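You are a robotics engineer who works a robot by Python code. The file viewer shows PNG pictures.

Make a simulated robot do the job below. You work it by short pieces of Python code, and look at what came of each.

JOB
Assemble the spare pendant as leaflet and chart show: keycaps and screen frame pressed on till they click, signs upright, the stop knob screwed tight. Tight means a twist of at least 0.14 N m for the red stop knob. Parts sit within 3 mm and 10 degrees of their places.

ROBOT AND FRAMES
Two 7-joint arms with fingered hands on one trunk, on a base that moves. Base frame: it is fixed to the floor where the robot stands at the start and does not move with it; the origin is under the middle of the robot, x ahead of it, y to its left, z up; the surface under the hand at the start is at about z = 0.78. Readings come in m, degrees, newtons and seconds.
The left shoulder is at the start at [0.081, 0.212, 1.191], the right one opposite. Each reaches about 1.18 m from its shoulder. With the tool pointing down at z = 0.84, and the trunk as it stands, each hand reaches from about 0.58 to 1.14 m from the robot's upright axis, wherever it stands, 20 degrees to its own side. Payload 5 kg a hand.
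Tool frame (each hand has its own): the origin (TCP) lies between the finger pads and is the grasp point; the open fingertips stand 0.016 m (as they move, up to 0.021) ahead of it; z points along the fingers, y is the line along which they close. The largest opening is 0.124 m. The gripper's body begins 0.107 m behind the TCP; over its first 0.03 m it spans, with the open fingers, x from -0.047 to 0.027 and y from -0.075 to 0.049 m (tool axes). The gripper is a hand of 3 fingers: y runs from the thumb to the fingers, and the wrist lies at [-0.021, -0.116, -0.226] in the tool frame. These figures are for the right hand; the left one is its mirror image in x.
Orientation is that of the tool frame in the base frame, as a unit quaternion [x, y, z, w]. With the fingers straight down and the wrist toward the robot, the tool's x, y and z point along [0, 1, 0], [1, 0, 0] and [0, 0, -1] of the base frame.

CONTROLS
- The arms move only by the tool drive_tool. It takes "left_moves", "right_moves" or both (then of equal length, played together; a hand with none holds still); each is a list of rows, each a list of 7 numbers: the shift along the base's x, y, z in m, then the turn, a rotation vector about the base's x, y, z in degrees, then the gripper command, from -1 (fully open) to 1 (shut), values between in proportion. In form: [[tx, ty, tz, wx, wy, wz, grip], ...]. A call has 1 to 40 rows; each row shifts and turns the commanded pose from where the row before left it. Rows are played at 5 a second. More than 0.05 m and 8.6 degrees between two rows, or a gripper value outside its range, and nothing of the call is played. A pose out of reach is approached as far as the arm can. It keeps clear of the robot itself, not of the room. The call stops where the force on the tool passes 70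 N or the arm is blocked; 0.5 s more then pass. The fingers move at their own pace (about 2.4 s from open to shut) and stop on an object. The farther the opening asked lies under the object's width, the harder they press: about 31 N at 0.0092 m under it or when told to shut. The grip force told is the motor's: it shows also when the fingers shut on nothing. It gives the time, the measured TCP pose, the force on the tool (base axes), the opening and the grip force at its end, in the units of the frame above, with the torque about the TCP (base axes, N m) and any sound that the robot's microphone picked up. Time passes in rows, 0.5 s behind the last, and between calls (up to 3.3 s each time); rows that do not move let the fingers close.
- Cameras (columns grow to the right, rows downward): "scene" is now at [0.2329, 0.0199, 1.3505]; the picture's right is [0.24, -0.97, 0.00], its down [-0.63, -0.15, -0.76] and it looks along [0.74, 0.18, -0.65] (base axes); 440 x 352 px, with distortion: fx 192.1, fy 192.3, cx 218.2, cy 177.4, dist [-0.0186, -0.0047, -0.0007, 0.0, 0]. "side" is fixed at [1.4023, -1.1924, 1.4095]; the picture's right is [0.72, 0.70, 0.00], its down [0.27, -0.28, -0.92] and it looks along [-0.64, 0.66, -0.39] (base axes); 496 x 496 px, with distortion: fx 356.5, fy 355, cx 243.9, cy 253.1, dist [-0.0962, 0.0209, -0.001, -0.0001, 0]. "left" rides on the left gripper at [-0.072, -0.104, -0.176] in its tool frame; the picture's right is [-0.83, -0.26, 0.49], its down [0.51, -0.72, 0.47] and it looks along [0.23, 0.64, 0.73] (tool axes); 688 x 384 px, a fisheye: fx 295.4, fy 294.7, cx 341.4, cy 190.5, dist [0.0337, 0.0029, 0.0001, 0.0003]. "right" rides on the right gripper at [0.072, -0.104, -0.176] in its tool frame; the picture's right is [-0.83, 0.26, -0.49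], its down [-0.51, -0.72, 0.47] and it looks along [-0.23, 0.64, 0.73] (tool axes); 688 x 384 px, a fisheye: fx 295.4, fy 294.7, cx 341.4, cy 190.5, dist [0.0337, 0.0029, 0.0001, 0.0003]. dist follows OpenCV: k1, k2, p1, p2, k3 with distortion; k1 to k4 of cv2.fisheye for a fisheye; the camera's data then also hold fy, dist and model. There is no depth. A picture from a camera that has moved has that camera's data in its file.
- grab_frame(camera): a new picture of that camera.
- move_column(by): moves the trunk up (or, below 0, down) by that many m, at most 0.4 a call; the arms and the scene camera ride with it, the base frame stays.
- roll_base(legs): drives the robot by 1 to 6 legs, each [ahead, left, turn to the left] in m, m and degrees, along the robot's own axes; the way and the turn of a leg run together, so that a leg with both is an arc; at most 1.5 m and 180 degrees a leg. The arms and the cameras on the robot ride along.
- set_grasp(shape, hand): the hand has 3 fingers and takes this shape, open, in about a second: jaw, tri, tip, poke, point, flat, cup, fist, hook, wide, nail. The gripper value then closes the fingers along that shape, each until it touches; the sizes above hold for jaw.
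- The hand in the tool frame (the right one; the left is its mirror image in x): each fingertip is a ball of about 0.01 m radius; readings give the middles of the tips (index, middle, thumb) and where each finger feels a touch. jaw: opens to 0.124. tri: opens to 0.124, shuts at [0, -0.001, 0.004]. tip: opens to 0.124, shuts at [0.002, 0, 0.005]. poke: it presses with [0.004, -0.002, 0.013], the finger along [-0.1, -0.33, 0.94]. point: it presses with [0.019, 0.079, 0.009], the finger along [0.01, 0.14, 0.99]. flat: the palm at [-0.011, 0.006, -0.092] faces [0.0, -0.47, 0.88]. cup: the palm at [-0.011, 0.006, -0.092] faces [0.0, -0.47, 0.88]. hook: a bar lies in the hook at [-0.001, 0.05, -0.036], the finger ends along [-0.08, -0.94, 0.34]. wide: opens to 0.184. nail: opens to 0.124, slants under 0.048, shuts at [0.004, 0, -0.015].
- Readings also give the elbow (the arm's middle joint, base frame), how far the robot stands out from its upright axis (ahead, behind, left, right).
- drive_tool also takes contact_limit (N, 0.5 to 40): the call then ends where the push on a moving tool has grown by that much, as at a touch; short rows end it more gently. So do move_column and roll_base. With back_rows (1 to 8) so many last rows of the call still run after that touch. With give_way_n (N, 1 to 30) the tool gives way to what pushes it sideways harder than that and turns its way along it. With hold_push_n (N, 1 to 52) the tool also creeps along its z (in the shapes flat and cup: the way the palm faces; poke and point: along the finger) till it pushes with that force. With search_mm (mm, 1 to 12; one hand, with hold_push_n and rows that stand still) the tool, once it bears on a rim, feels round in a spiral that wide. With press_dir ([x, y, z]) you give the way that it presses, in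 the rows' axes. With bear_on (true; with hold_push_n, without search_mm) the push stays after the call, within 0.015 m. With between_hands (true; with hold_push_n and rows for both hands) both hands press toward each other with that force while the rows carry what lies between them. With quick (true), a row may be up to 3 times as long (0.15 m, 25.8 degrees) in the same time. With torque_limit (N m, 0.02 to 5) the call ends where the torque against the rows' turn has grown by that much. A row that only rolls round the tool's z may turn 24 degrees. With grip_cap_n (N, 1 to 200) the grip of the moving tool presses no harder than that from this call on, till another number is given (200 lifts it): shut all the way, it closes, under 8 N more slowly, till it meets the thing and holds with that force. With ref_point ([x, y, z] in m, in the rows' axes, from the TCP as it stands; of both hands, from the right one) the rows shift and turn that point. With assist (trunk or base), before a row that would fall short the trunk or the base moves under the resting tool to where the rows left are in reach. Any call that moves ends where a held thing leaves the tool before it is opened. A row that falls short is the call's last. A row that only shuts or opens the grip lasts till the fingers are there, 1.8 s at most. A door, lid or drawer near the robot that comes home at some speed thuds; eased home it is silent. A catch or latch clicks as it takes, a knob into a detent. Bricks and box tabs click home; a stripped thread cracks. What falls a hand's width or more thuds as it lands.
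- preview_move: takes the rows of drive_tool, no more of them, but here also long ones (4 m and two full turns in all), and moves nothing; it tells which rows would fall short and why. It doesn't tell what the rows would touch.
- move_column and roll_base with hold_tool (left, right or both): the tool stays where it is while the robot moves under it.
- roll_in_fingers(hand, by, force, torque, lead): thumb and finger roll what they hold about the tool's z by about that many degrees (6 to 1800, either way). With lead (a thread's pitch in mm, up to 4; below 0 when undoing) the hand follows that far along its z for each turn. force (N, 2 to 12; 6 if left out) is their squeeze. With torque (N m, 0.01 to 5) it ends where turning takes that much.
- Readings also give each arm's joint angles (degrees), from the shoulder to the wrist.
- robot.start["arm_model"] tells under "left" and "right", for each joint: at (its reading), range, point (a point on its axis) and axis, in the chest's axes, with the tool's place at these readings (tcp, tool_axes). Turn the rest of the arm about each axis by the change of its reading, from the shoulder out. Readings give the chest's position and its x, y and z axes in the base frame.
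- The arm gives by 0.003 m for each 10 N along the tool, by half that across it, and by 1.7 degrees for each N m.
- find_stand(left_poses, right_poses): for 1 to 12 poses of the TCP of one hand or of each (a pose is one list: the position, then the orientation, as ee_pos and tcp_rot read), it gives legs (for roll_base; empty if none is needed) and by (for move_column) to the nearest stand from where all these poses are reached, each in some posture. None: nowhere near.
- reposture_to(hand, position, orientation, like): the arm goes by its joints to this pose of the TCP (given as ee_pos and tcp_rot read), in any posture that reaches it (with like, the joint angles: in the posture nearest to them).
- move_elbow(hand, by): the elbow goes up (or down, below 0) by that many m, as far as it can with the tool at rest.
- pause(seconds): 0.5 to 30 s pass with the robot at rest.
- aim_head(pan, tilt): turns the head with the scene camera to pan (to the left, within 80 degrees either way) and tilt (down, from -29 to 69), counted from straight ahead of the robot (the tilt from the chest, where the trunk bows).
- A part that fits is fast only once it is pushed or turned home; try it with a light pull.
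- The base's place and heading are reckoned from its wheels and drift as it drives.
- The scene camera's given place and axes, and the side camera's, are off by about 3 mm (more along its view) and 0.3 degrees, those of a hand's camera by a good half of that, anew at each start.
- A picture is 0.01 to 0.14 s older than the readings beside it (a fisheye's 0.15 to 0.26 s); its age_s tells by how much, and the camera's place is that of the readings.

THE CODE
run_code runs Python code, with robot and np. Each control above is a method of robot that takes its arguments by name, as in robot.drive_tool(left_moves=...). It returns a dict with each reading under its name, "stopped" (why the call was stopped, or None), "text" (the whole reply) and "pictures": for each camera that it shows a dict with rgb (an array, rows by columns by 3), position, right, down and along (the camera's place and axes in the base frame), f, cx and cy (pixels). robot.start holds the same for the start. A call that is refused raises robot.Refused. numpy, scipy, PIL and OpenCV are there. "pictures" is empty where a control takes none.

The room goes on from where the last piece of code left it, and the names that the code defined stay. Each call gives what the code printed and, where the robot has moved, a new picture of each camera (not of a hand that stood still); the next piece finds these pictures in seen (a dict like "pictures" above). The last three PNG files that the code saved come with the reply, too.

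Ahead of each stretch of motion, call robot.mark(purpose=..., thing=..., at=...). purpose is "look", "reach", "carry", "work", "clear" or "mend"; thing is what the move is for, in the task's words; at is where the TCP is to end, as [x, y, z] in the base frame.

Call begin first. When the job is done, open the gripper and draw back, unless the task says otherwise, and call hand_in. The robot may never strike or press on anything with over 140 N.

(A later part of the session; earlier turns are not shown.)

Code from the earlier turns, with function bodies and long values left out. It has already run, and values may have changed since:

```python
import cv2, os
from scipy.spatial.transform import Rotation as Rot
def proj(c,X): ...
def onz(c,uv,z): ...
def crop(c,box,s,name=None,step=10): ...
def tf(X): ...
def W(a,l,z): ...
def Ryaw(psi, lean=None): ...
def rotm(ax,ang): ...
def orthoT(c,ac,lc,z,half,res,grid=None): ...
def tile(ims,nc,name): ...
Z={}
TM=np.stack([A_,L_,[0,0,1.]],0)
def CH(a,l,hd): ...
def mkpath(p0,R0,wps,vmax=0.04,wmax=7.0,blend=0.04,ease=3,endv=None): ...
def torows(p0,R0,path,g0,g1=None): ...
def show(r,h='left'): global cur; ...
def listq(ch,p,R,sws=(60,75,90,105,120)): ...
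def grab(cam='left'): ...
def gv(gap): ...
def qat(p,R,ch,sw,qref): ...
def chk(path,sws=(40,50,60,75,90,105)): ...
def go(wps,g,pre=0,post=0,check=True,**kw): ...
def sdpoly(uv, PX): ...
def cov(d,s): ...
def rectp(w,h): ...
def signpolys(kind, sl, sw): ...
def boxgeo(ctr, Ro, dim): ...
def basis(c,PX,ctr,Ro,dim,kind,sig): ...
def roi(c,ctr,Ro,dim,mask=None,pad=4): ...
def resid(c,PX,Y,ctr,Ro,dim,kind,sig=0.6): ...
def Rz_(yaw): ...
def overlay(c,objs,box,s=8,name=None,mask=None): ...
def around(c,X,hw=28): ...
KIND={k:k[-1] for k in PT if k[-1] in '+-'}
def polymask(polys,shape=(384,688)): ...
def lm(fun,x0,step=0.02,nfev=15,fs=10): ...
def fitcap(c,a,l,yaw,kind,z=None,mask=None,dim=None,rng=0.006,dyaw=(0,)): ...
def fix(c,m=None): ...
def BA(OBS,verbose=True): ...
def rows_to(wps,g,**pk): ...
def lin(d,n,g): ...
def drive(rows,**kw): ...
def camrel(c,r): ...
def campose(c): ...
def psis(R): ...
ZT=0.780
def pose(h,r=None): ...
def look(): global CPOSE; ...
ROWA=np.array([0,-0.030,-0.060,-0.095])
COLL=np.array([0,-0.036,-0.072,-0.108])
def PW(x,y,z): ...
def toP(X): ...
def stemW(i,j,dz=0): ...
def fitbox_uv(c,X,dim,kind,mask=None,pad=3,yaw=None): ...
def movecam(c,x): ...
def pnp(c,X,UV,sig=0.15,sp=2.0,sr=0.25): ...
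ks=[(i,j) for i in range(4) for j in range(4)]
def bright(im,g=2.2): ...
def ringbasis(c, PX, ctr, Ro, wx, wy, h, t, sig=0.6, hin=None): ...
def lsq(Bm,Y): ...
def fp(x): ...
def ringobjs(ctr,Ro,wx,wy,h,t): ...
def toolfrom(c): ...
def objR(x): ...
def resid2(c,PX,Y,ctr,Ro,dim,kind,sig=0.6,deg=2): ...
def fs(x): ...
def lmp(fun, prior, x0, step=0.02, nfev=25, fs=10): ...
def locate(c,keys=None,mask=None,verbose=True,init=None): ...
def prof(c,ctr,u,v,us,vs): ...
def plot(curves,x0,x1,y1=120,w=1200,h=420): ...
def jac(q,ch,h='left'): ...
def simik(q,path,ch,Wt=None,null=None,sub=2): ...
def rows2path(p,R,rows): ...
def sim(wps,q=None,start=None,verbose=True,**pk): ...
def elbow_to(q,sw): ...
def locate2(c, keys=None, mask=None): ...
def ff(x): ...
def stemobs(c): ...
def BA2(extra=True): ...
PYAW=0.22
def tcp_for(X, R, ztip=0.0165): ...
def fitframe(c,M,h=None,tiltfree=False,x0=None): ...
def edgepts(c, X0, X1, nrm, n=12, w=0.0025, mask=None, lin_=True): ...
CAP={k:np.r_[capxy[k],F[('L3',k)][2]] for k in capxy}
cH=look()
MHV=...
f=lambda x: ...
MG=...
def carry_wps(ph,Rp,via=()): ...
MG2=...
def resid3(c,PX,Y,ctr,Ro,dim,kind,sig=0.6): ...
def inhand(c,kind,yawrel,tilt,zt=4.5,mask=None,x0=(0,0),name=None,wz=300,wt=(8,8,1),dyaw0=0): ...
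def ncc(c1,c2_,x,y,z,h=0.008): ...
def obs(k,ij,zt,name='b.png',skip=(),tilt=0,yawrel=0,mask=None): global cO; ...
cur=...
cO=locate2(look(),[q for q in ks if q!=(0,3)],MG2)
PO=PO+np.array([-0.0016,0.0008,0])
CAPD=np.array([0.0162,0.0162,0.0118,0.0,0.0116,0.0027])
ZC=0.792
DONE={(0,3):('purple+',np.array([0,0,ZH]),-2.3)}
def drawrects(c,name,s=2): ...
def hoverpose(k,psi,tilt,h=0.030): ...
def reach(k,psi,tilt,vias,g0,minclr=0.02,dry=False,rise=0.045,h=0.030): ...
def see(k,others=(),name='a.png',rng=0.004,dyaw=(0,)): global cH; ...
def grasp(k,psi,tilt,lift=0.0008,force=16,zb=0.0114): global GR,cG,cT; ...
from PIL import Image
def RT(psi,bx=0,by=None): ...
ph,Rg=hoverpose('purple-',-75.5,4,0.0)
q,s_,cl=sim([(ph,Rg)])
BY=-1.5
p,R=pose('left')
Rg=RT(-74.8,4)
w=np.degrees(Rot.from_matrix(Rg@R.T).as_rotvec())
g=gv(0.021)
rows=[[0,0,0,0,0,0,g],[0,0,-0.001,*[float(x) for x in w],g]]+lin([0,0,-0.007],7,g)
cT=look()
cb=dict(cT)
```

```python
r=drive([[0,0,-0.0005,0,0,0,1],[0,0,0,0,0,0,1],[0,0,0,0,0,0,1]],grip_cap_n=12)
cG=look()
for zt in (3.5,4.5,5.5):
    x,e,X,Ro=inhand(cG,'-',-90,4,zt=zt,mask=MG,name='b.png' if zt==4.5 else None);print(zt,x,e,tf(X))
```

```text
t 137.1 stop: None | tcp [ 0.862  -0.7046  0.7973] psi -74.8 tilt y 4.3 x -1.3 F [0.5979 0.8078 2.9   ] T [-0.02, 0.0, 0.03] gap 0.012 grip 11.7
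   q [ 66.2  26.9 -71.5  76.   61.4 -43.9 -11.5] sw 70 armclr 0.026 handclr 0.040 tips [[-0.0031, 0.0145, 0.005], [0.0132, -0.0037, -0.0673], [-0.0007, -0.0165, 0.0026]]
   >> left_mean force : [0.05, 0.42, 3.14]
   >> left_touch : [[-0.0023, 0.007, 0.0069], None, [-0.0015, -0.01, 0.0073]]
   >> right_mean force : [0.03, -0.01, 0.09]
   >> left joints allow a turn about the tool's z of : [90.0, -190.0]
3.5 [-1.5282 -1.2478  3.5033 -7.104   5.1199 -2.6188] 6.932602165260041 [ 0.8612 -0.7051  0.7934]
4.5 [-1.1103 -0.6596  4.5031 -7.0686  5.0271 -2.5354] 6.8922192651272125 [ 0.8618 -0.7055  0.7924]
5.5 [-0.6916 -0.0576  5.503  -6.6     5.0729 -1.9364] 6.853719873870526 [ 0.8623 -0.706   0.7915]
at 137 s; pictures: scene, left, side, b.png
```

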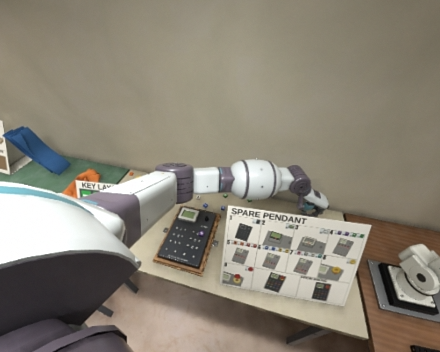

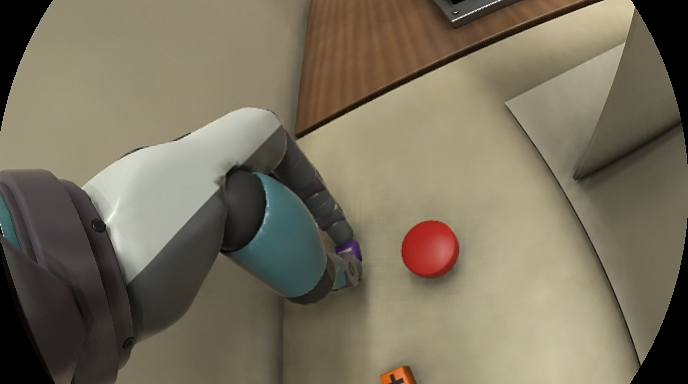

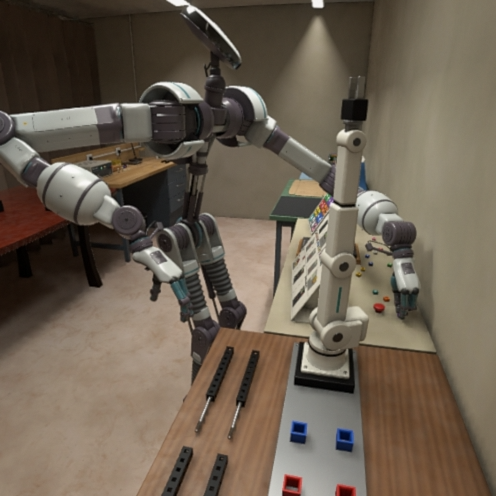

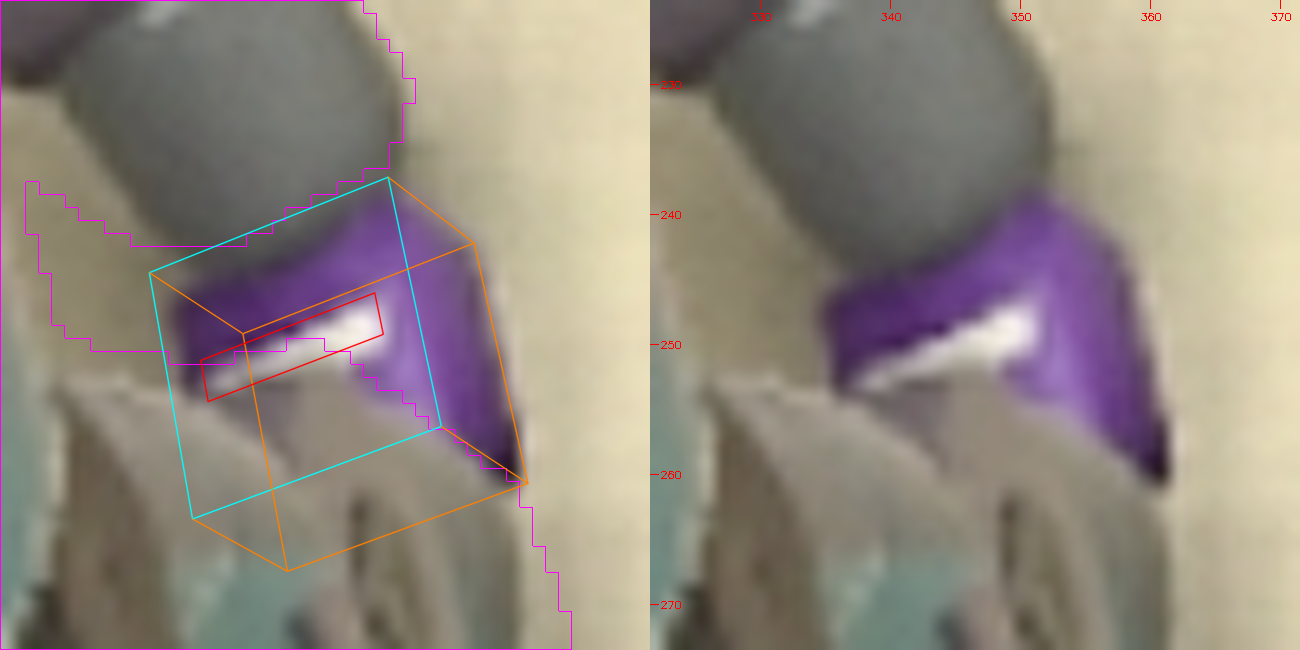

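```python
print(MG.dtype,MG.shape,MG[250,350],MG[230,340],MG[100,600],MG2[250,350],MG2[230,340])
cb=dict(cG);cb['rgb']=bright(cG['rgb'],1.8)
bx=(315,215,385,285)
tile([overlay(cb,[],bx,9,None,MG),overlay(cb,[],bx,9,None,MG2)],2,'a.png')
```

```text
bool (384, 688) False True False False True
at 137 s; pictures: a.png
```

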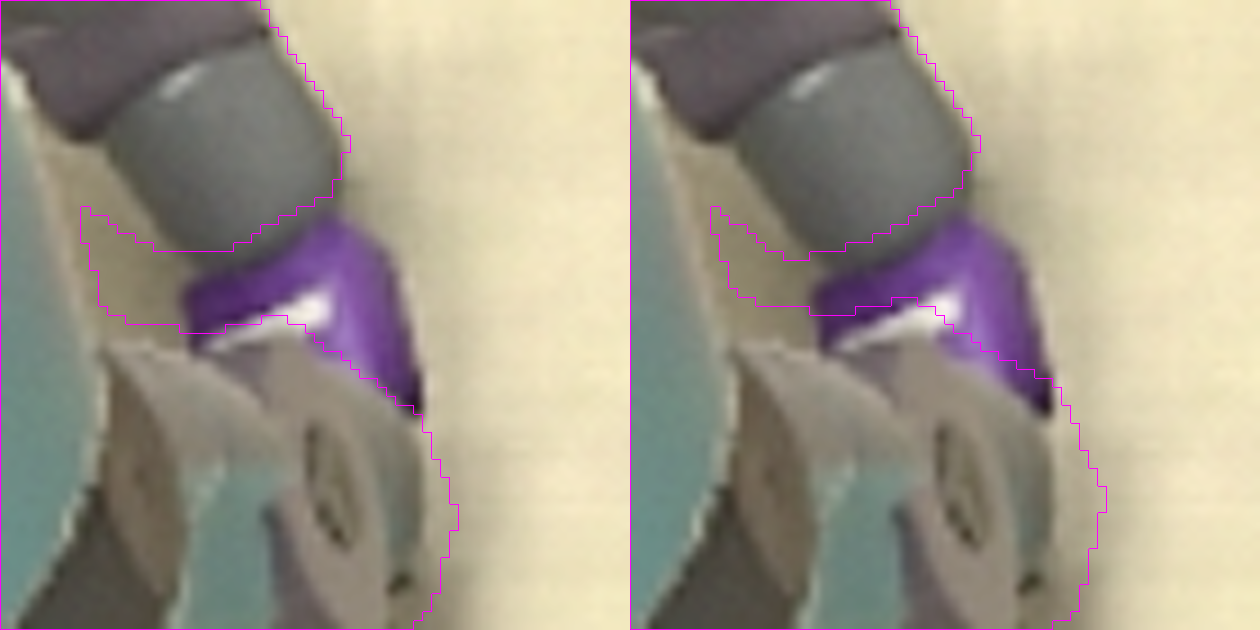

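```python
PIDX=np.array([(300,190),(335,200),(345,215),(350,224),(352.5,230),(352.3,235.5),(350,238),(347,241),(344,243.5),(340,244.7),(336,245),(331,238),(326.5,230.5),(322,231),(300,215)])
PTH=np.array([(300,215),(319,222),(323,240),(326,252.3),(333,252.8),(337,254.3),(341,253.2),(345,252.3),(349,252.5),(353,254.5),(357,257.5),(360,260.5),(361.5,263),(362,275),(360,290),(330,305),(290,300)])
TIPS0=np.array(cur['left_fingertips'])
pT,RTl=toolfrom(cG)
def uvtool(X): return proj(cG0,pT0+RT0@np.array(X))
cG0,pT0,RT0=cG,pT,RTl
def fmask(tips=None,dil=0.8):
    tips=np.array(cur['left_fingertips']) if tips is None else np.array(tips)
    U,V=np.meshgrid(np.arange(280,400),np.arange(180,320));m=np.zeros((384,688),bool)
    for poly,i in((PIDX,0),(PTH,2)):
        P=(poly+uvtool(tips[i])-uvtool(TIPS0[i])).astype(np.float32)
        big=np.zeros((384*4,688*4),np.uint8);cv2.fillPoly(big,[np.round((P+0.5)*4-0.5).astype(np.int32)],1)
        k=int(round(dil*4));big=cv2.dilate(big,cv2.getStructuringElement(cv2.MORPH_ELLIPSE,(2*k+1,2*k+1)))
        m|=cv2.resize(big.astype(np.float32),(688,384),interpolation=cv2.INTER_AREA)>0.5
    far=np.ones((384,688),bool);far[222:285,322:372]=False
    return m|(MG2&far)
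m=fmask()
for zt in (3.5,4.1,5.5):
    x,e,X,Ro=inhand(cG,'-',-90,4,zt=zt,mask=m,name='b.png' if zt==4.1 else None);print(zt,x,e,tf(X))
x,e,X,Ro=inhand(cG,'-',-90,4,zt=4.1,mask=m,name='a.png',wt=(100,100,1));print(x,e,tf(X))
mt=fmask([[-0.0031, 0.0173, 0.0058], [0.0134, -0.0053, -0.061], [0.0002, -0.0218, 0.0032]])
x,e,X,Ro=inhand(cT,'-',-90,4,zt=4.1,mask=mt,name='c.png');print('open',x,e,tf(X))
```

```text
3.5 [-1.6158 -1.4943  3.5045 -8.2811  4.9259 -3.333 ] 6.31021915782758 [ 0.8611 -0.7049  0.7934]
4.1 [-1.3778 -1.0938  4.1049 -8.3838  4.7497 -3.6721] 6.228165261845162 [ 0.8614 -0.7052  0.7928]
5.5 [-0.799  -0.3078  5.5048 -8.4144  4.4868 -3.6202] 6.164196735482765 [ 0.8622 -0.7058  0.7915]
[-0.8553 -1.7941  4.1059 -7.5426  0.1687 -0.0377] 7.331448318504659 [ 0.8617 -0.7044  0.7928]
open [-1.0049 -0.8067  4.1095 -3.4666  3.1702 -3.1307] 8.226802199445416 [ 0.8636 -0.7032  0.7921]
at 137 s; pictures: b.png, a.png, c.png
```

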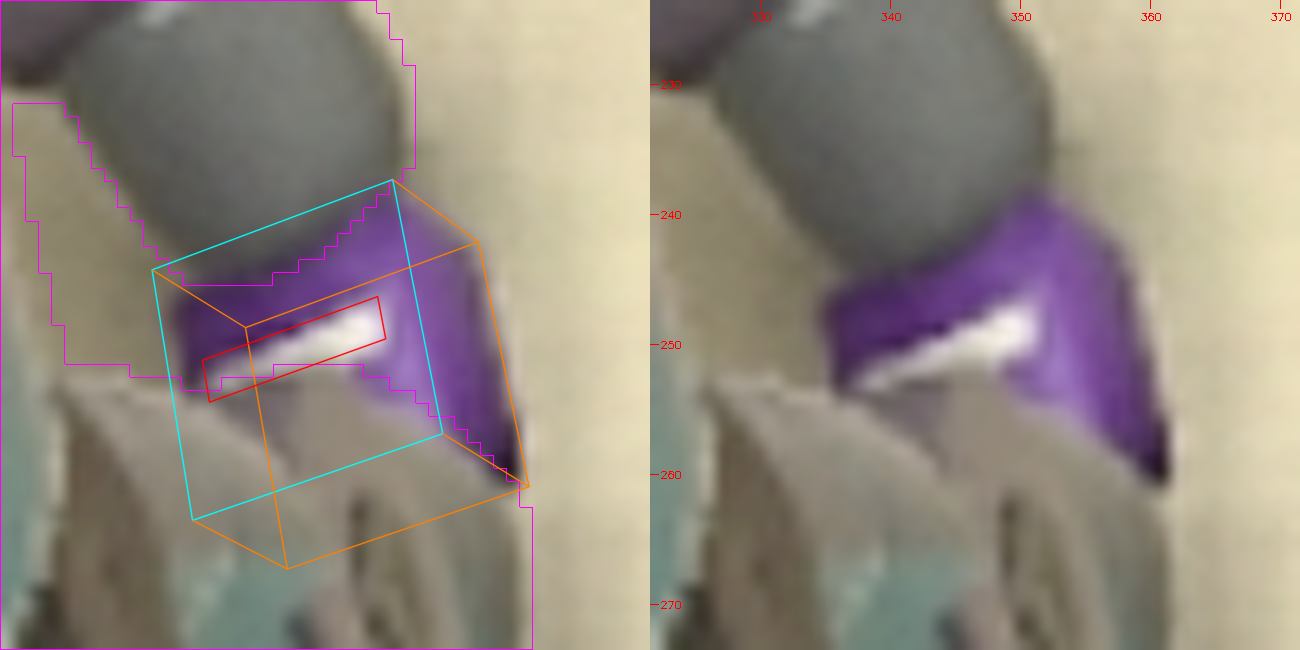

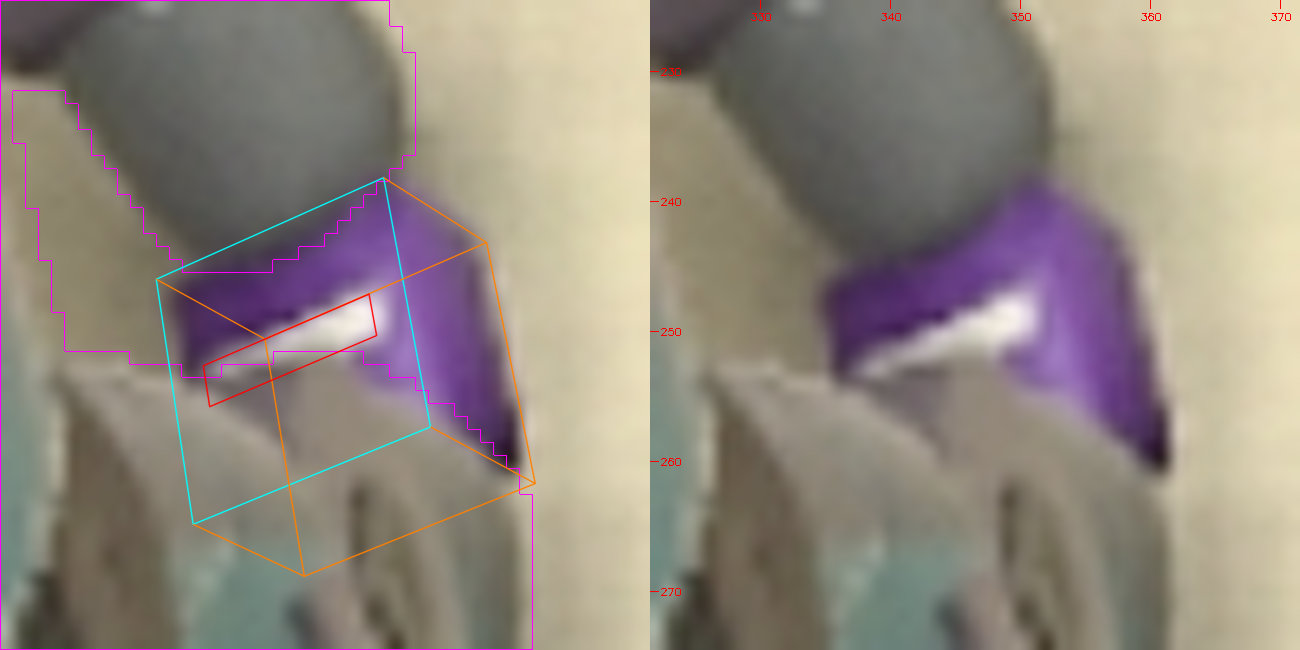

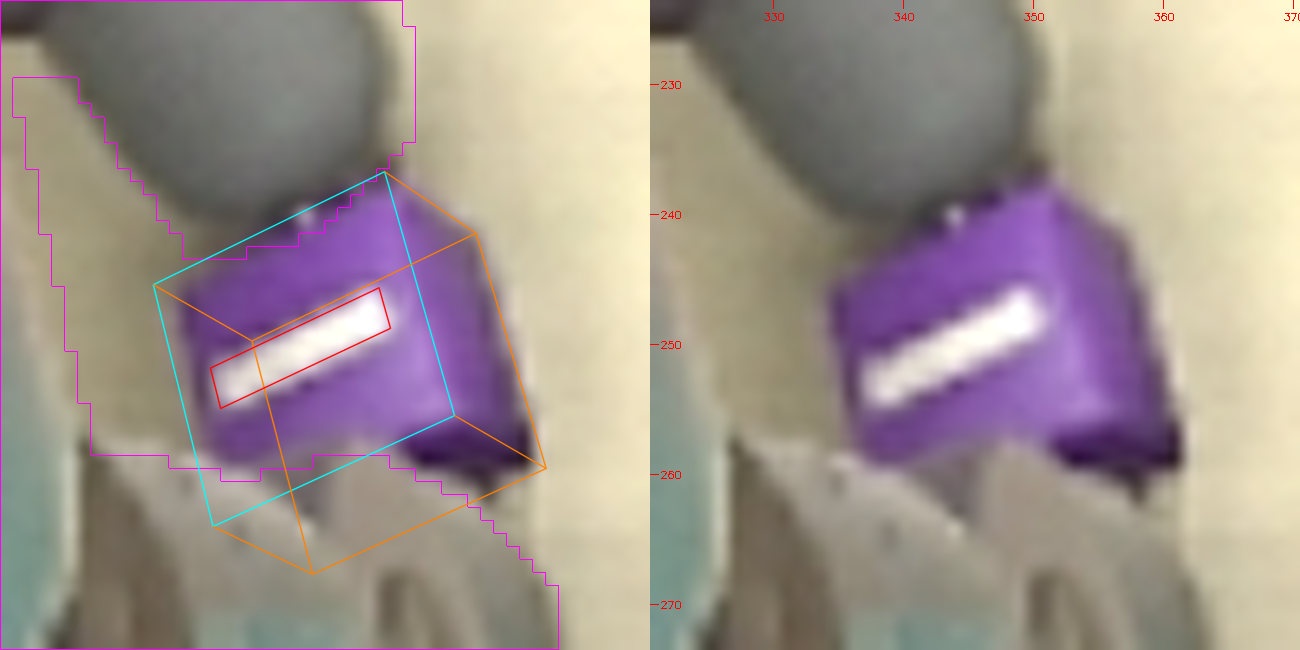

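```python
mt2=mt|(cv2.dilate(mt.astype(np.uint8),np.ones((2,2),np.uint8))>0)
def fitdim(c,a,l,yaw,z,kind,mask,d0,fixh=None):
    def geo(x):
        dim=np.array([x[3],x[3],x[4],x[5],x[6],x[7]])/1000
        return W(x[0]/1000,x[1]/1000,z),Rz_(x[2]),dim
    x=np.r_[a*1000,l*1000,yaw,d0]
    for it in range(2):
        PX,Y=roi(c,*geo(x),mask,pad=4)
        x,e=lmp(lambda x:resid3(c,PX,Y,*geo(x),kind),lambda x:[(x[4]-fixh)*300 if fixh else 0],x,nfev=30)
    return x,e,geo(x)
ims=[]
for c_,m_,ap in((cT,mt2,(0.8636,-0.7032,-75)),(cH,MHV,(0.8635,-0.707,-75.8))):
  for fh in (None,12):
    x,e,g_=fitdim(c_,*ap,0.7930,'-',m_,[15.5,11.8,0.3,11.6,2.7],fh);print(np.round(x,2),e)
    cb=dict(c_);cb['rgb']=bright(c_['rgb'],1.8)
    ims.append(overlay(cb,[(*g_,'-')],around(c_,g_[0],22),13,None,m_))
tile(ims,2,'a.png')
```

```text
[ 862.86 -702.55  -79.06   16.1    10.8    -0.31   11.62    2.77] 6.9534215465660125
[ 862.85 -702.62  -79.26   16.3    11.99   -0.92   11.61    2.79] 7.072771079874135
[ 862.77 -706.6   -76.11   15.77   10.65   -0.06   11.88    2.76] 6.283247712111642
[ 862.78 -706.65  -76.23   15.98   11.97   -0.66   11.88    2.76] 6.505515270046584
at 137 s; pictures: a.png
```

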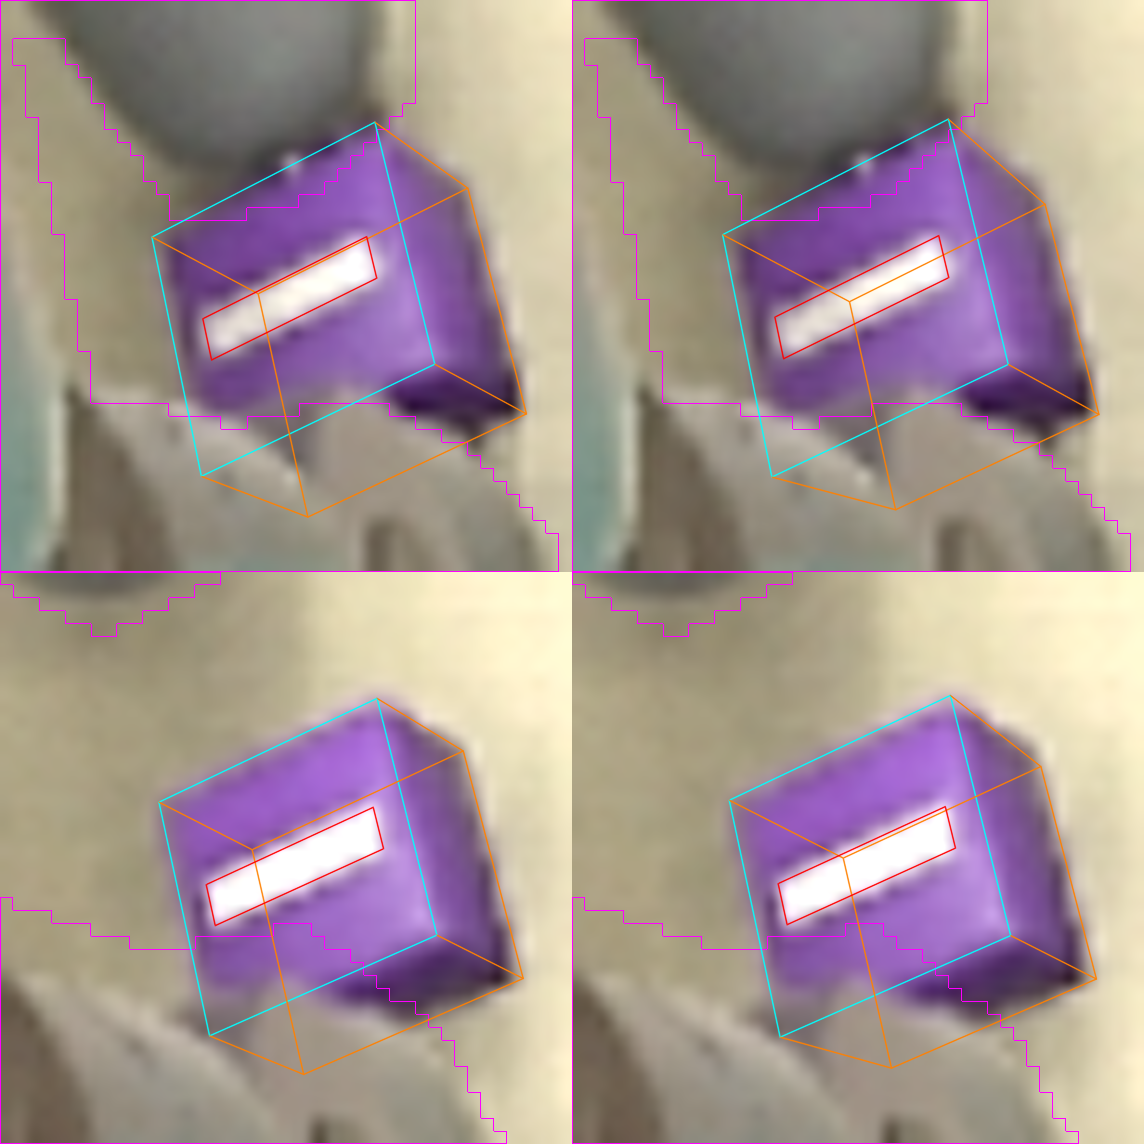

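```python
pics={n:v for n,v in list(globals().items()) if isinstance(v,dict) and 'rgb' in v and 'position' in v and v['rgb'].shape[1]==688}
print(list(pics))
ims=[]
for n,c_ in pics.items():
    if n in('cb','c_','cc','c','cG0'): continue
    for k in ('orange+','teal','green-','yellow+','yellow-'):
        X=W(*CAP[k][:2],ZC);d=X-np.array(c_['position']);dist=np.linalg.norm(d);u=proj(c_,X)
        ang=np.degrees(np.arccos(-d[2]/dist))
        if dist<0.27 and 25<u[0]<660 and 25<u[1]<360 and not MHV[int(u[1]),int(u[0])]:
            print(n,k,'raw' in c_,round(dist,3),round(ang),np.round(u))
```

```text
['L', 'R_', 'L1', 'R1', 'L2', 'L3', 'c', 'L4', 'c3', 'cL', 'L5', 'c2', 'c0', 'cb', 'cc', 'c6', 'c7', 'c7p', 'c8', 'c9', 'c10', 'c11', 'cH', 'cH2', 'cT', 'cG', 'cP', 'cPl', 'cR', 'cR2', 'c7n', 'cO', 'cR3', 'cR4', 'cKnob', 'cG0', 'c_']
L3 green- False 0.27 35 [308. 350.]
L3 yellow+ False 0.225 13 [467. 290.]
L4 teal True 0.267 48 [336. 162.]
L4 green- True 0.245 43 [271. 337.]
L4 yellow+ True 0.189 18 [445. 270.]
c3 yellow+ True 0.227 13 [464. 286.]
cH2 orange+ True 0.267 38 [376. 195.]
cH2 teal True 0.238 27 [418. 231.]
at 137 s; pictures: none, as the robot has not moved
```

```python
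def fitdim2(c,k,mask,z=ZC):
    v=fitcap(c,*CAP[k],KIND[k],mask=mask,rng=0.008)
    def geo(x): return W(x[0]/1000,x[1]/1000,z),Rz_(x[2]),np.array([x[3],x[3],x[4],0,x[5],x[6]])/1000
    x=np.r_[v[0]*1000,v[1]*1000,v[2],16,11,11.6,2.7]
    for it in range(2):
        PX,Y=roi(c,*geo(x),mask,pad=4)
        x,e=lmp(lambda x:resid3(c,PX,Y,*geo(x),KIND[k]),lambda x:[(x[6]-2.7)*1],x,nfev=30)
    return x,e,geo(x)
ims=[]
for n,k in(('L4','teal'),('L4','green-'),('cH2','orange+'),('cH2','teal'),('L4','yellow+'),('cKnob','orange+')):
    c_=pics[n]
    try:
        x,e,g_=fitdim2(c_,k,None);print(n,k,np.round(x,2),round(e,1))
        ims.append(overlay(c_,[(*g_,KIND[k])],around(c_,g_[0],22),9))
    except Exception as ex: print(n,k,ex)
tile(ims,3,'a.png')
```

```text
L4 teal [ 796.83 -561.03    7.2    15.88    9.93   11.53    2.7 ] 7.4
L4 green- [ 884.95 -431.39  -52.6    15.72   10.1    11.79    3.08] 6.4
cH2 orange+ [ 828.81 -605.03   17.71   15.92   12.21   11.38    2.69] 8.7
cH2 teal [ 796.07 -560.8     8.38   15.76   10.21   11.44    2.7 ] 7.5
L4 yellow+ [ 746.73 -433.34  -31.42   15.62   13.8    11.79    2.75] 12.0
cKnob orange+ [ 832.45 -608.15   17.6    15.37   11.96   11.92    2.68] 7.4
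at 137 s; pictures: a.png
```

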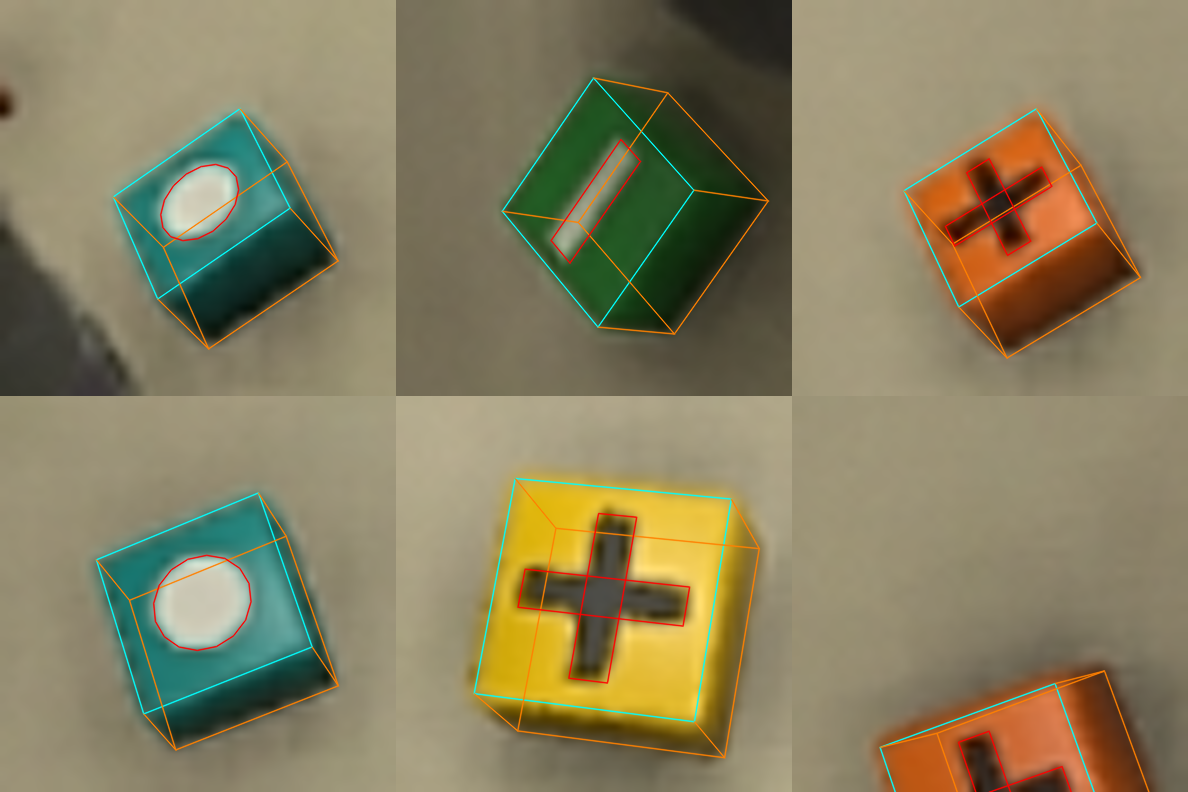

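```python
HC={k:(0.012 if k.endswith('+') else 0.010) for k in KIND}
def use(k):
    global CAPD,ZC
    CAPD=np.array([0.0159,0.0159,HC[k],0,0.0117,0.00275]);ZC=ZT+0.0005+HC[k]
use('purple-')
m=fmask()
x,e,X,Ro=inhand(cG,'-',-90,4,zt=6.2,mask=m,name='b.png');print(x,e,tf(X),np.round(Rot.from_matrix(Rz_(0).T@Ro).as_rotvec(degrees=True),1))
x2,e,X2,Ro2=inhand(cT,'-',-90,4,zt=6.2,mask=mt2);print('open',x2,e,tf(X2),np.round(Rot.from_matrix(Rz_(0).T@Ro2).as_rotvec(degrees=True),1))
p,R=pose('left')
for ps in (0,4,7):
    Rp=RT(ps,4);php=stemW(0,2,0.0125)-Rp@(R.T@(X-p))
    wps=[(p+[0,0,0.065],R),(W(0.86,-0.58,0.88),RT(-74,4)),(W(0.79,-0.32,0.88),RT(-66,4)),(W(0.67,-0.23,0.876),RT(-35,4)),(np.r_[php[:2],0.866],Rp),(php,Rp)]
    print(tf(php));sim(wps)
print(Z['left']['rng'])
```

```text
[-0.5924 -0.661   6.2005 -5.8761  1.057  -0.0134] 5.327666381307509 [ 0.8623 -0.7054  0.7908] [  1.1  -0.8 -80.6]
open [-0.3034  0.0733  6.1939 -4.4038 -0.2178  0.0351] 7.32530453698382 [ 0.8645 -0.7038  0.7901] [  0.1   0.2 -79. ]
[ 0.6292 -0.2396  0.8413]
rows 25 arm 0.029(leaf,row 0) hand 0.039(wall,row 0) jointmargin 4(j4) maxdq 17 min|q6| 32 sw_end 104 qend [ 34.  79. -68. 137.   6. -73.  96.]
[ 0.6292 -0.2395  0.8413]
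rows 25 arm 0.029(leaf,row 0) hand 0.039(wall,row 0) jointmargin 4(j4) maxdq 17 min|q6| 32 sw_end 102 qend [ 34.  78. -67. 137.   7. -77.  99.]
[ 0.6292 -0.2395  0.8413]
rows 26 arm 0.029(leaf,row 0) hand 0.039(wall,row 0) jointmargin 4(j4) maxdq 17 min|q6| 32 sw_end 100 qend [ 34.  77. -67. 137.   7. -80. 101.]
[[ -66.  170.]
 [ -23.  147.]
 [-147.  147.]
 [   2.  144.]
 [-164.  164.]
 [-115.  115.]
 [-172.  172.]]
at 137 s; pictures: b.png
```

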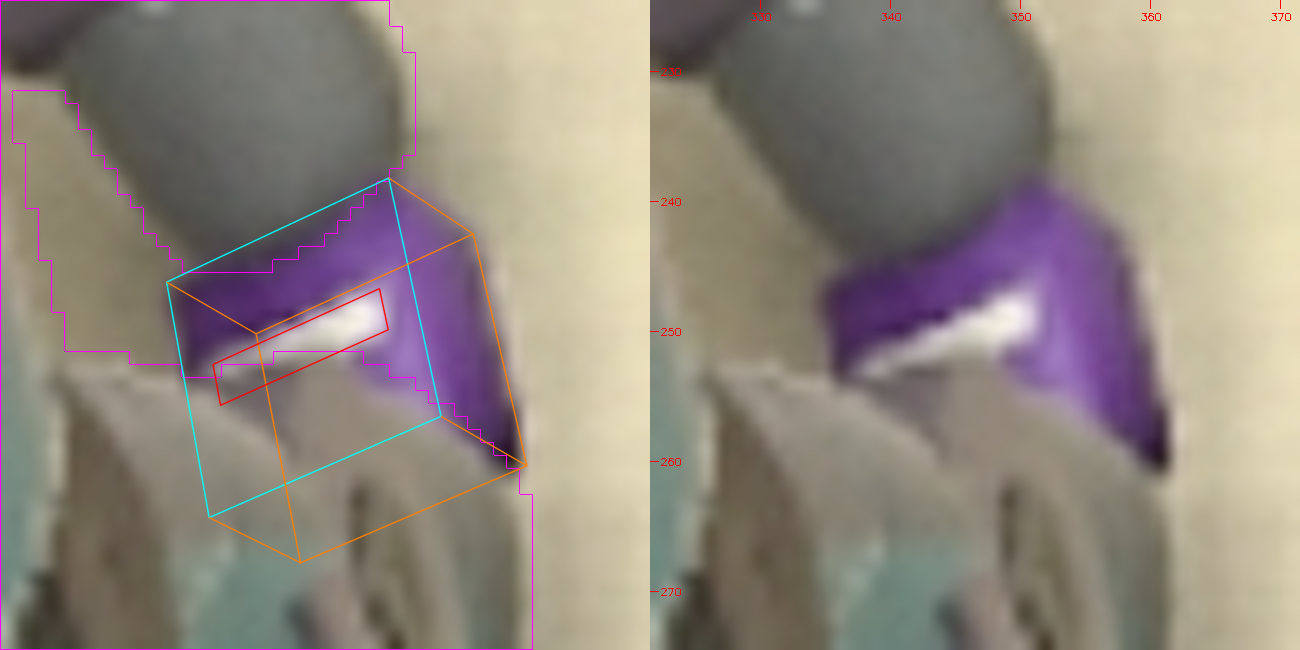

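```python
def obs(k,ij,name='b.png'):
    global cO,INH
    m=fmask()
    cO=locate2(look(),[q for q in ks if q!=ij and q not in DONE],m|MG2);p,R=toolfrom(cO)
    x,e,X,Ro=inhand(cO,KIND[k],GR['yawrel'],GR['tilt'],zt=GR['zt'],name=name,mask=m,x0=GR['x'][:2],dyaw0=GR['x'][3])
    tgt=stemW(*ij);Rp_=Rz_(PYAW);top=1000*Rp_.T@(X-tgt);bot=1000*Rp_.T@(X-Ro[:,2]*CAPD[2]-tgt)
    ang=Rot.from_matrix(Rp_.T@Ro).as_euler('xyz',degrees=True)
    print('tcp',tf(p),psis(R),'inhand',np.round(x,2),'e %.1f'%e,'\n   top',np.round(top,2),'bottom',np.round(bot,2),'ang',np.round(ang,1))
    INH=(top,bot,ang);return top,bot,ang
def placepose(ij,X,Ro,turn,gap=0.0025):
    # TCP pose that puts the held cap (now at X,Ro) over stem ij; turn = wanted final yaw of the cap
    p,R=pose('left');y=TM@Ro[:,0];yaw=np.degrees(np.arctan2(y[1],y[0]))
    d=(turn+PYAW-yaw+180)%360-180
    Rp=rotm([0,0,1],np.radians(d))@R
    return stemW(*ij,CAPD[2]+gap)-Rp@(R.T@(X-p)),Rp
GR=dict(k='purple-',tilt=4,zt=6.2,yawrel=-90,x=x)
php,Rp=placepose((0,2),X,Ro,0);print(tf(php),psis(Rp))
p,R=pose('left');p1=p+[0,0,0.009]
wps=[(p+[0,0,0.065],R),(W(0.86,-0.58,0.88),RT(-74,4)),(W(0.79,-0.32,0.88),RT(-66,4)),(W(0.67,-0.23,0.876),RT(-35,4)),(np.r_[php[:2],0.866],Rp),(php,Rp)]
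q,s_,cl=sim(wps,start=(p1,R));assert cl>0.02
robot.mark(purpose='carry',thing='purple minus keycap',at=(php-[0,0,0.006]).tolist())
rows=[[0,0,0.003,0,0,0,1],[0,0,0.006,0,0,0,1]]+torows(p1,R,mkpath(p1,R,wps),1)+lin([0,0,0],2,1)
r=drive(rows)
obs('purple-',(0,2))
```

```text
[ 0.6292 -0.2395  0.8413] [ 5.9572  4.2424 -1.5121]
rows 25 arm 0.031(leaf,row 0) hand 0.039(wall,row 0) jointmargin 4(j4) maxdq 18 min|q6| 32 sw_end 100 qend [ 34.  77. -67. 137.   7. -79. 100.]
t 140.8 stop: stopped in row 17 (left hand): the held thing left the tool; the commanded pose is now the measured one | tcp [ 0.7774 -0.3117  0.8771] psi -62.0 tilt y 4.0 x -1.6 F [ 1.1844 -0.3568  0.9   ] T [-0.04, 0.03, -0.01] gap 0.0017 grip 0.1
   q [ 51.3  76.2 -64.5 114.7  65.7 -33.6  -2. ] sw 96 armclr 0.102 handclr 0.094 tips [[-0.0036, 0.0115, 0.0065], [0.0133, -0.0037, -0.0563], [0.0003, -0.0118, 0.0025]]
   >> left joints allow a turn about the tool's z of : [180.0, -150.0]
   >> stopped in row 17 (left hand) : the held thing left the tool; the commanded pose is now the measured one
pnp n 5 shift [-6.5262 -1.9772 -2.9405] rot [ 0.1091 -0.2167 -0.1359] err med 0.86 max 9.20
tcp [ 0.7709 -0.3132  0.8741] [-62.1915   4.3438  -1.4142] inhand [-4.   -6.24  6.2   6.55 -1.9  -2.75] e 8.5 
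   top [135.91 -70.24  44.91] bottom [135.89 -70.77  34.92] ang [ -1.8  -2.5 -56. ]
at 141 s; pictures: scene, left, side, b.png
```

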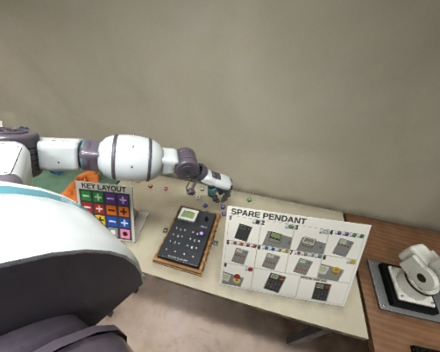

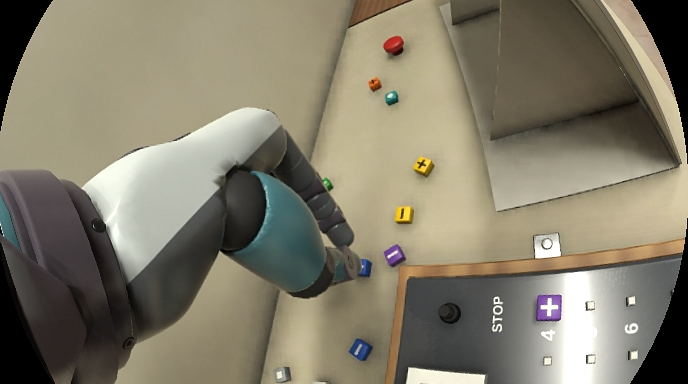

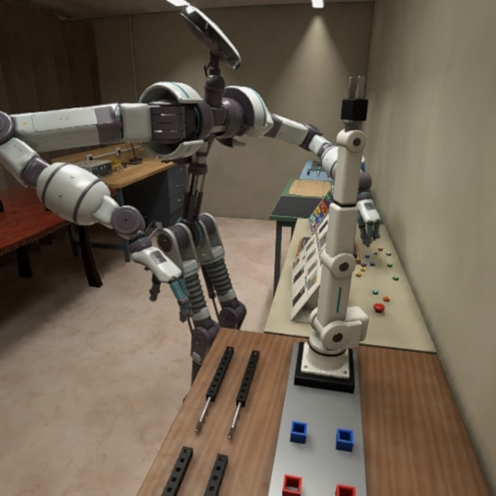

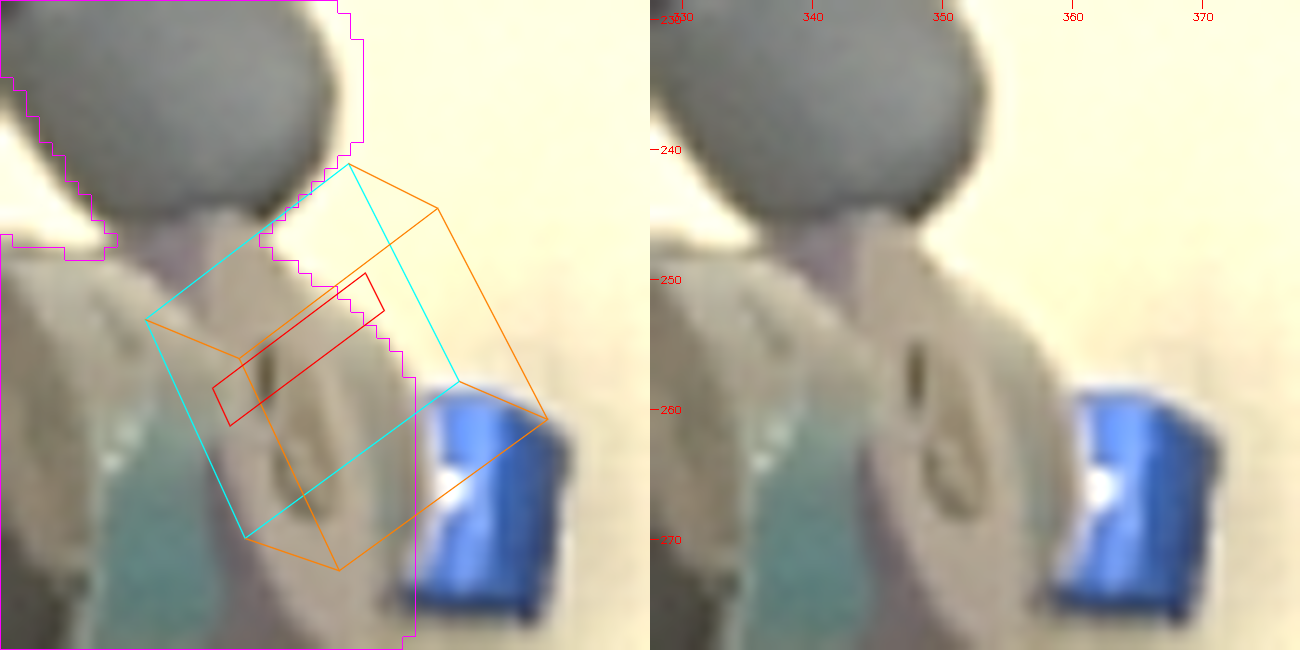

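```python
cD=look();p,R=pose('left');print(tf(p))
for k,(a,l,y) in {'green+':(0.891,-0.317,-25),'blue+':(0.812,-0.324,0),'blue-':(0.805,-0.240,-20),'white':(0.843,-0.190,8),'gray':(0.903,-0.191,32),'red-':(0.872,-0.141,42),'red+':(0.846,0.076,-10),'orange-':(0.901,0.230,97),'pink':(0.8605,-0.005,0)}.items():
    CAP[k]=np.array([a-0.0085,l+0.005,y])
use('purple-');X=onz(cD,(394,254),ZC);print(tf(X))
CAP['purple-']=np.r_[tf(X)[:2],45]
m=fmask()|MG2;ims=[]
for k in('purple-','yellow-','yellow+','blue-','gray','teal','orange+'):
    use(k);v=fitcap(cD,*CAP[k],KIND[k],mask=m,rng=0.0045,dyaw=(0,) if k!='purple-' else (-90,-60,-30,0,30,60))
    print(k,np.array(v),'was',CAP[k])
    if k in('purple-','yellow-','yellow+','blue-','gray'): CAP[k]=np.array(v[:3])
    ims.append(overlay(cD,[(W(v[0],v[1],ZC),Rz_(v[2]),CAPD,KIND[k])],around(cD,W(v[0],v[1],ZC),18),8))
tile(ims,4,'a.png')
Image.fromarray(bright(orthoT(cD,0.76,-0.31,0.790,0.09,0.0002,0.02),1.3)).save('b.png')
```

```text
[ 0.7769 -0.3113  0.8767]
[ 0.7739 -0.3323  0.7905]
purple- [  0.7758  -0.3325 119.6906  11.9423] was [ 0.7739 -0.3323 45.    ]
yellow- [ 0.7689 -0.3761 -4.4136 13.3241] was [ 0.7665 -0.377  -3.8347]
yellow+ [  0.7482  -0.4316 -32.3433  15.0845] was [  0.7466  -0.4343 -31.8976]
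blue- [  0.8003  -0.2361 -22.8638   9.3508] was [  0.7965  -0.235  -20.    ]
gray [ 0.8959 -0.188  26.3043 12.3386] was [ 0.8945 -0.186  32.    ]
teal [ 0.7963 -0.5592  7.8897 10.8259] was [ 0.797  -0.5635  8.    ]
orange+ [ 0.8274 -0.6015 16.7789 10.7522] was [ 0.83   -0.6085 17.8   ]
at 141 s; pictures: a.png, b.png
```

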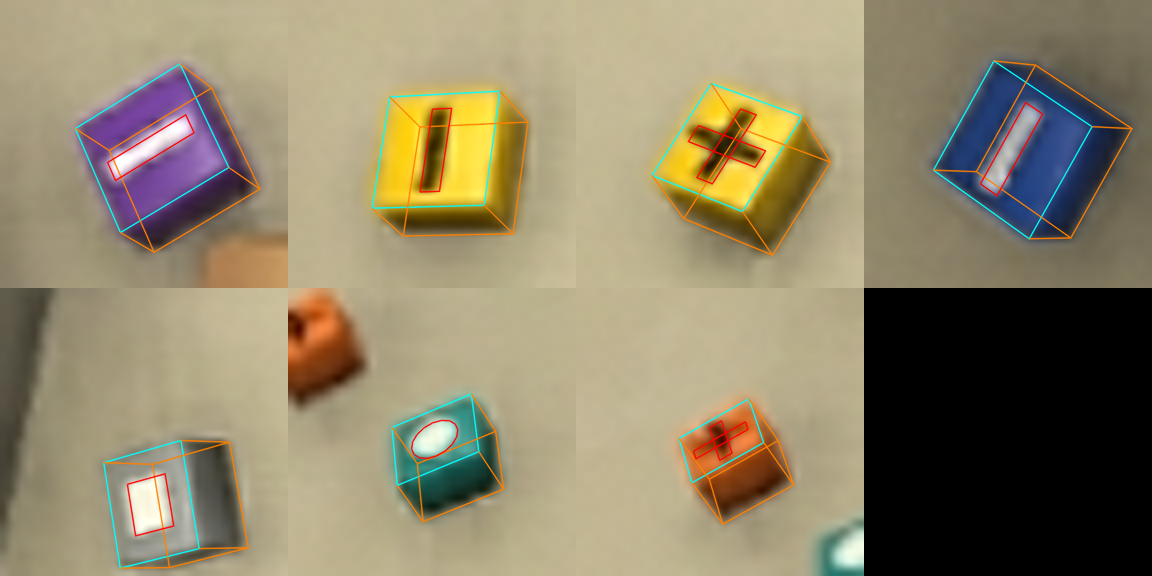

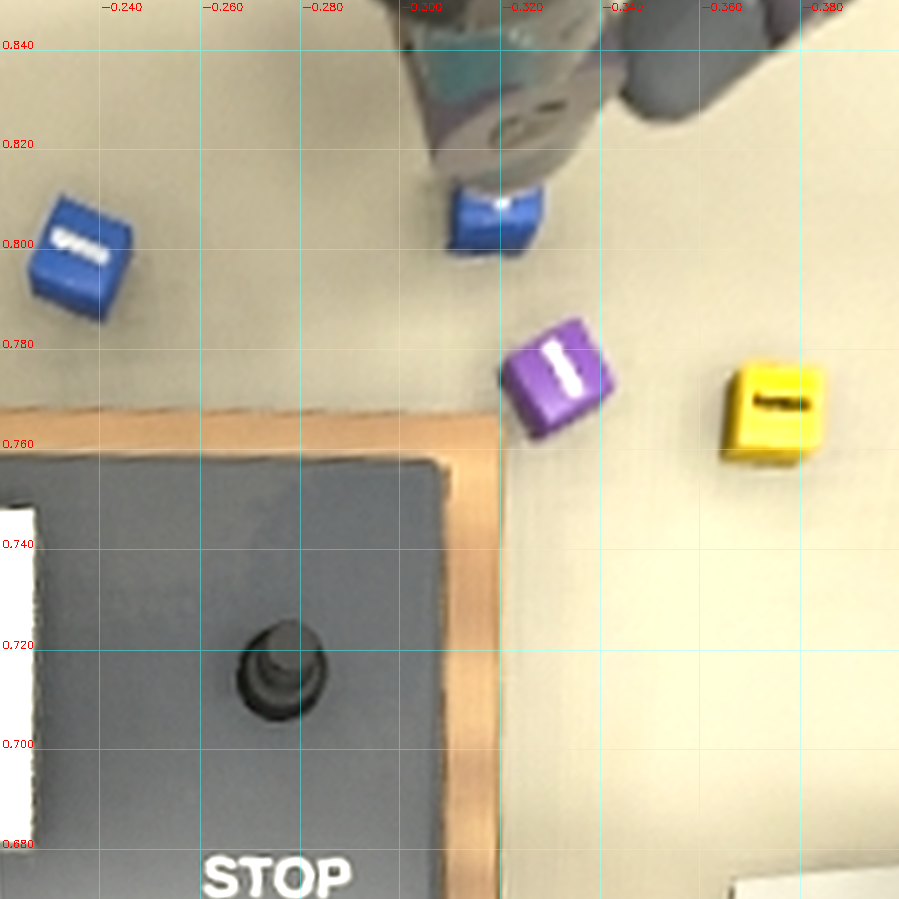

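```python
print(tf(cD['position']))
for n,c_ in pics.items():
    u=proj(c_,W(0.765,-0.32,0.795))
    if 15<u[0]<670 and 15<u[1]<370: print(n,'raw' in c_,np.round(u),tf(np.array(c_['position'])))
for ps,tl in((-150,0),(-150,10),(-150,-10),(30,0),(-60,0)):
    Rg=RT(ps,tl,0);ph=W(0.7758,-0.3325,0.83)
    print(ps,tl,end=' ');sim([(ph+[0,0,0.03],Rg),(ph-[0,0,0.04],Rg)])
```

```text
[ 0.6493 -0.2525  1.047 ]
L False [436. 138.] [ 0.5252 -0.1014  1.1683]
R_ False [103. 101.] [ 0.3815 -0.4686  1.209 ]
L1 False [454. 183.] [ 0.5257 -0.1022  1.3165]
R1 False [111. 151.] [ 0.3829 -0.4683  1.3561]
L2 False [410. 358.] [ 0.664  -0.4451  1.3179]
cL True [434. 136.] [ 0.5223 -0.0996  1.1692]
L5 True [293. 202.] [ 0.6278 -0.0871  1.0365]
c2 True [293. 202.] [ 0.6282 -0.0864  1.0365]
c0 True [432. 132.] [ 0.5196 -0.0928  1.1669]
cc True [245. 280.] [ 0.5583 -0.1685  1.014 ]
c6 True [281. 193.] [ 0.6286 -0.0886  1.0122]
c7 True [293.  96.] [0.7304 0.1051 1.0313]
c7p True [293.  95.] [0.7303 0.106  1.0294]
c8 True [273.  76.] [0.7297 0.108  0.9837]
c9 True [284. 201.] [ 0.6468 -0.0853  1.0431]
c10 True [275. 191.] [ 0.6479 -0.0839  1.021 ]
c11 True [275. 191.] [ 0.6477 -0.0841  1.0213]
cP True [255. 283.] [ 0.5595 -0.1692  1.0268]
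cPl True [254. 282.] [ 0.5603 -0.1689  1.0258]
cR True [247. 281.] [ 0.5582 -0.1685  1.0174]
cR2 True [245. 280.] [ 0.5583 -0.1685  1.014 ]
c7n True [294.  96.] [0.7295 0.1059 1.0319]
cO True [251. 276.] [ 0.5545 -0.1738  1.0202]
cR3 True [249. 275.] [ 0.5548 -0.1712  1.0187]
cR4 True [245. 273.] [ 0.5524 -0.1712  1.0139]
-150 0 rows 17 arm -0.007(wall,row 14) hand 0.038(wall,row 14) jointmargin 29(j6) maxdq 14 min|q6| 33 sw_end 85 qend [  61.   53.  -69.   83.  104.  -83. -109.]
-150 10 rows 17 arm 0.014(wall,row 14) hand 0.054(wall,row 14) jointmargin 29(j4) maxdq 14 min|q6| 33 sw_end 87 qend [  58.   57.  -67.   86.  107.  -76. -116.]
-150 -10 rows 17 arm -0.027(wall,row 14) hand 0.022(wall,row 14) jointmargin 21(j6) maxdq 13 min|q6| 34 sw_end 84 qend [  64.   49.  -72.   78.  102.  -91. -103.]
30 0 rows 18 arm -0.032(leaf,row 14) hand -0.009(leaf,row 7) jointmargin 18(j6) maxdq 13 min|q6| 34 sw_end 72 qend [ 37.  52. -54. 114.  13. -93. 102.]
-60 0 rows 5 arm 0.042(chart,row 4) hand 0.075(leaf,row 1) jointmargin 30(j4) maxdq 2 min|q6| 31 sw_end 95 qend [ 48.  69. -67. 106.  64. -31.  -1.]
at 141 s; pictures: none, as the robot has not moved
```

```python
ims=[]
for z in (0.790,0.797):
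    for c_ in (cD,pics['cO'],pics['c9']):
        ims.append(bright(orthoT(c_,0.77,-0.32,z,0.045,0.0002,0.01),1.4))
tile(ims,3,'a.png')
```

```text
at 141 s; pictures: a.png
```

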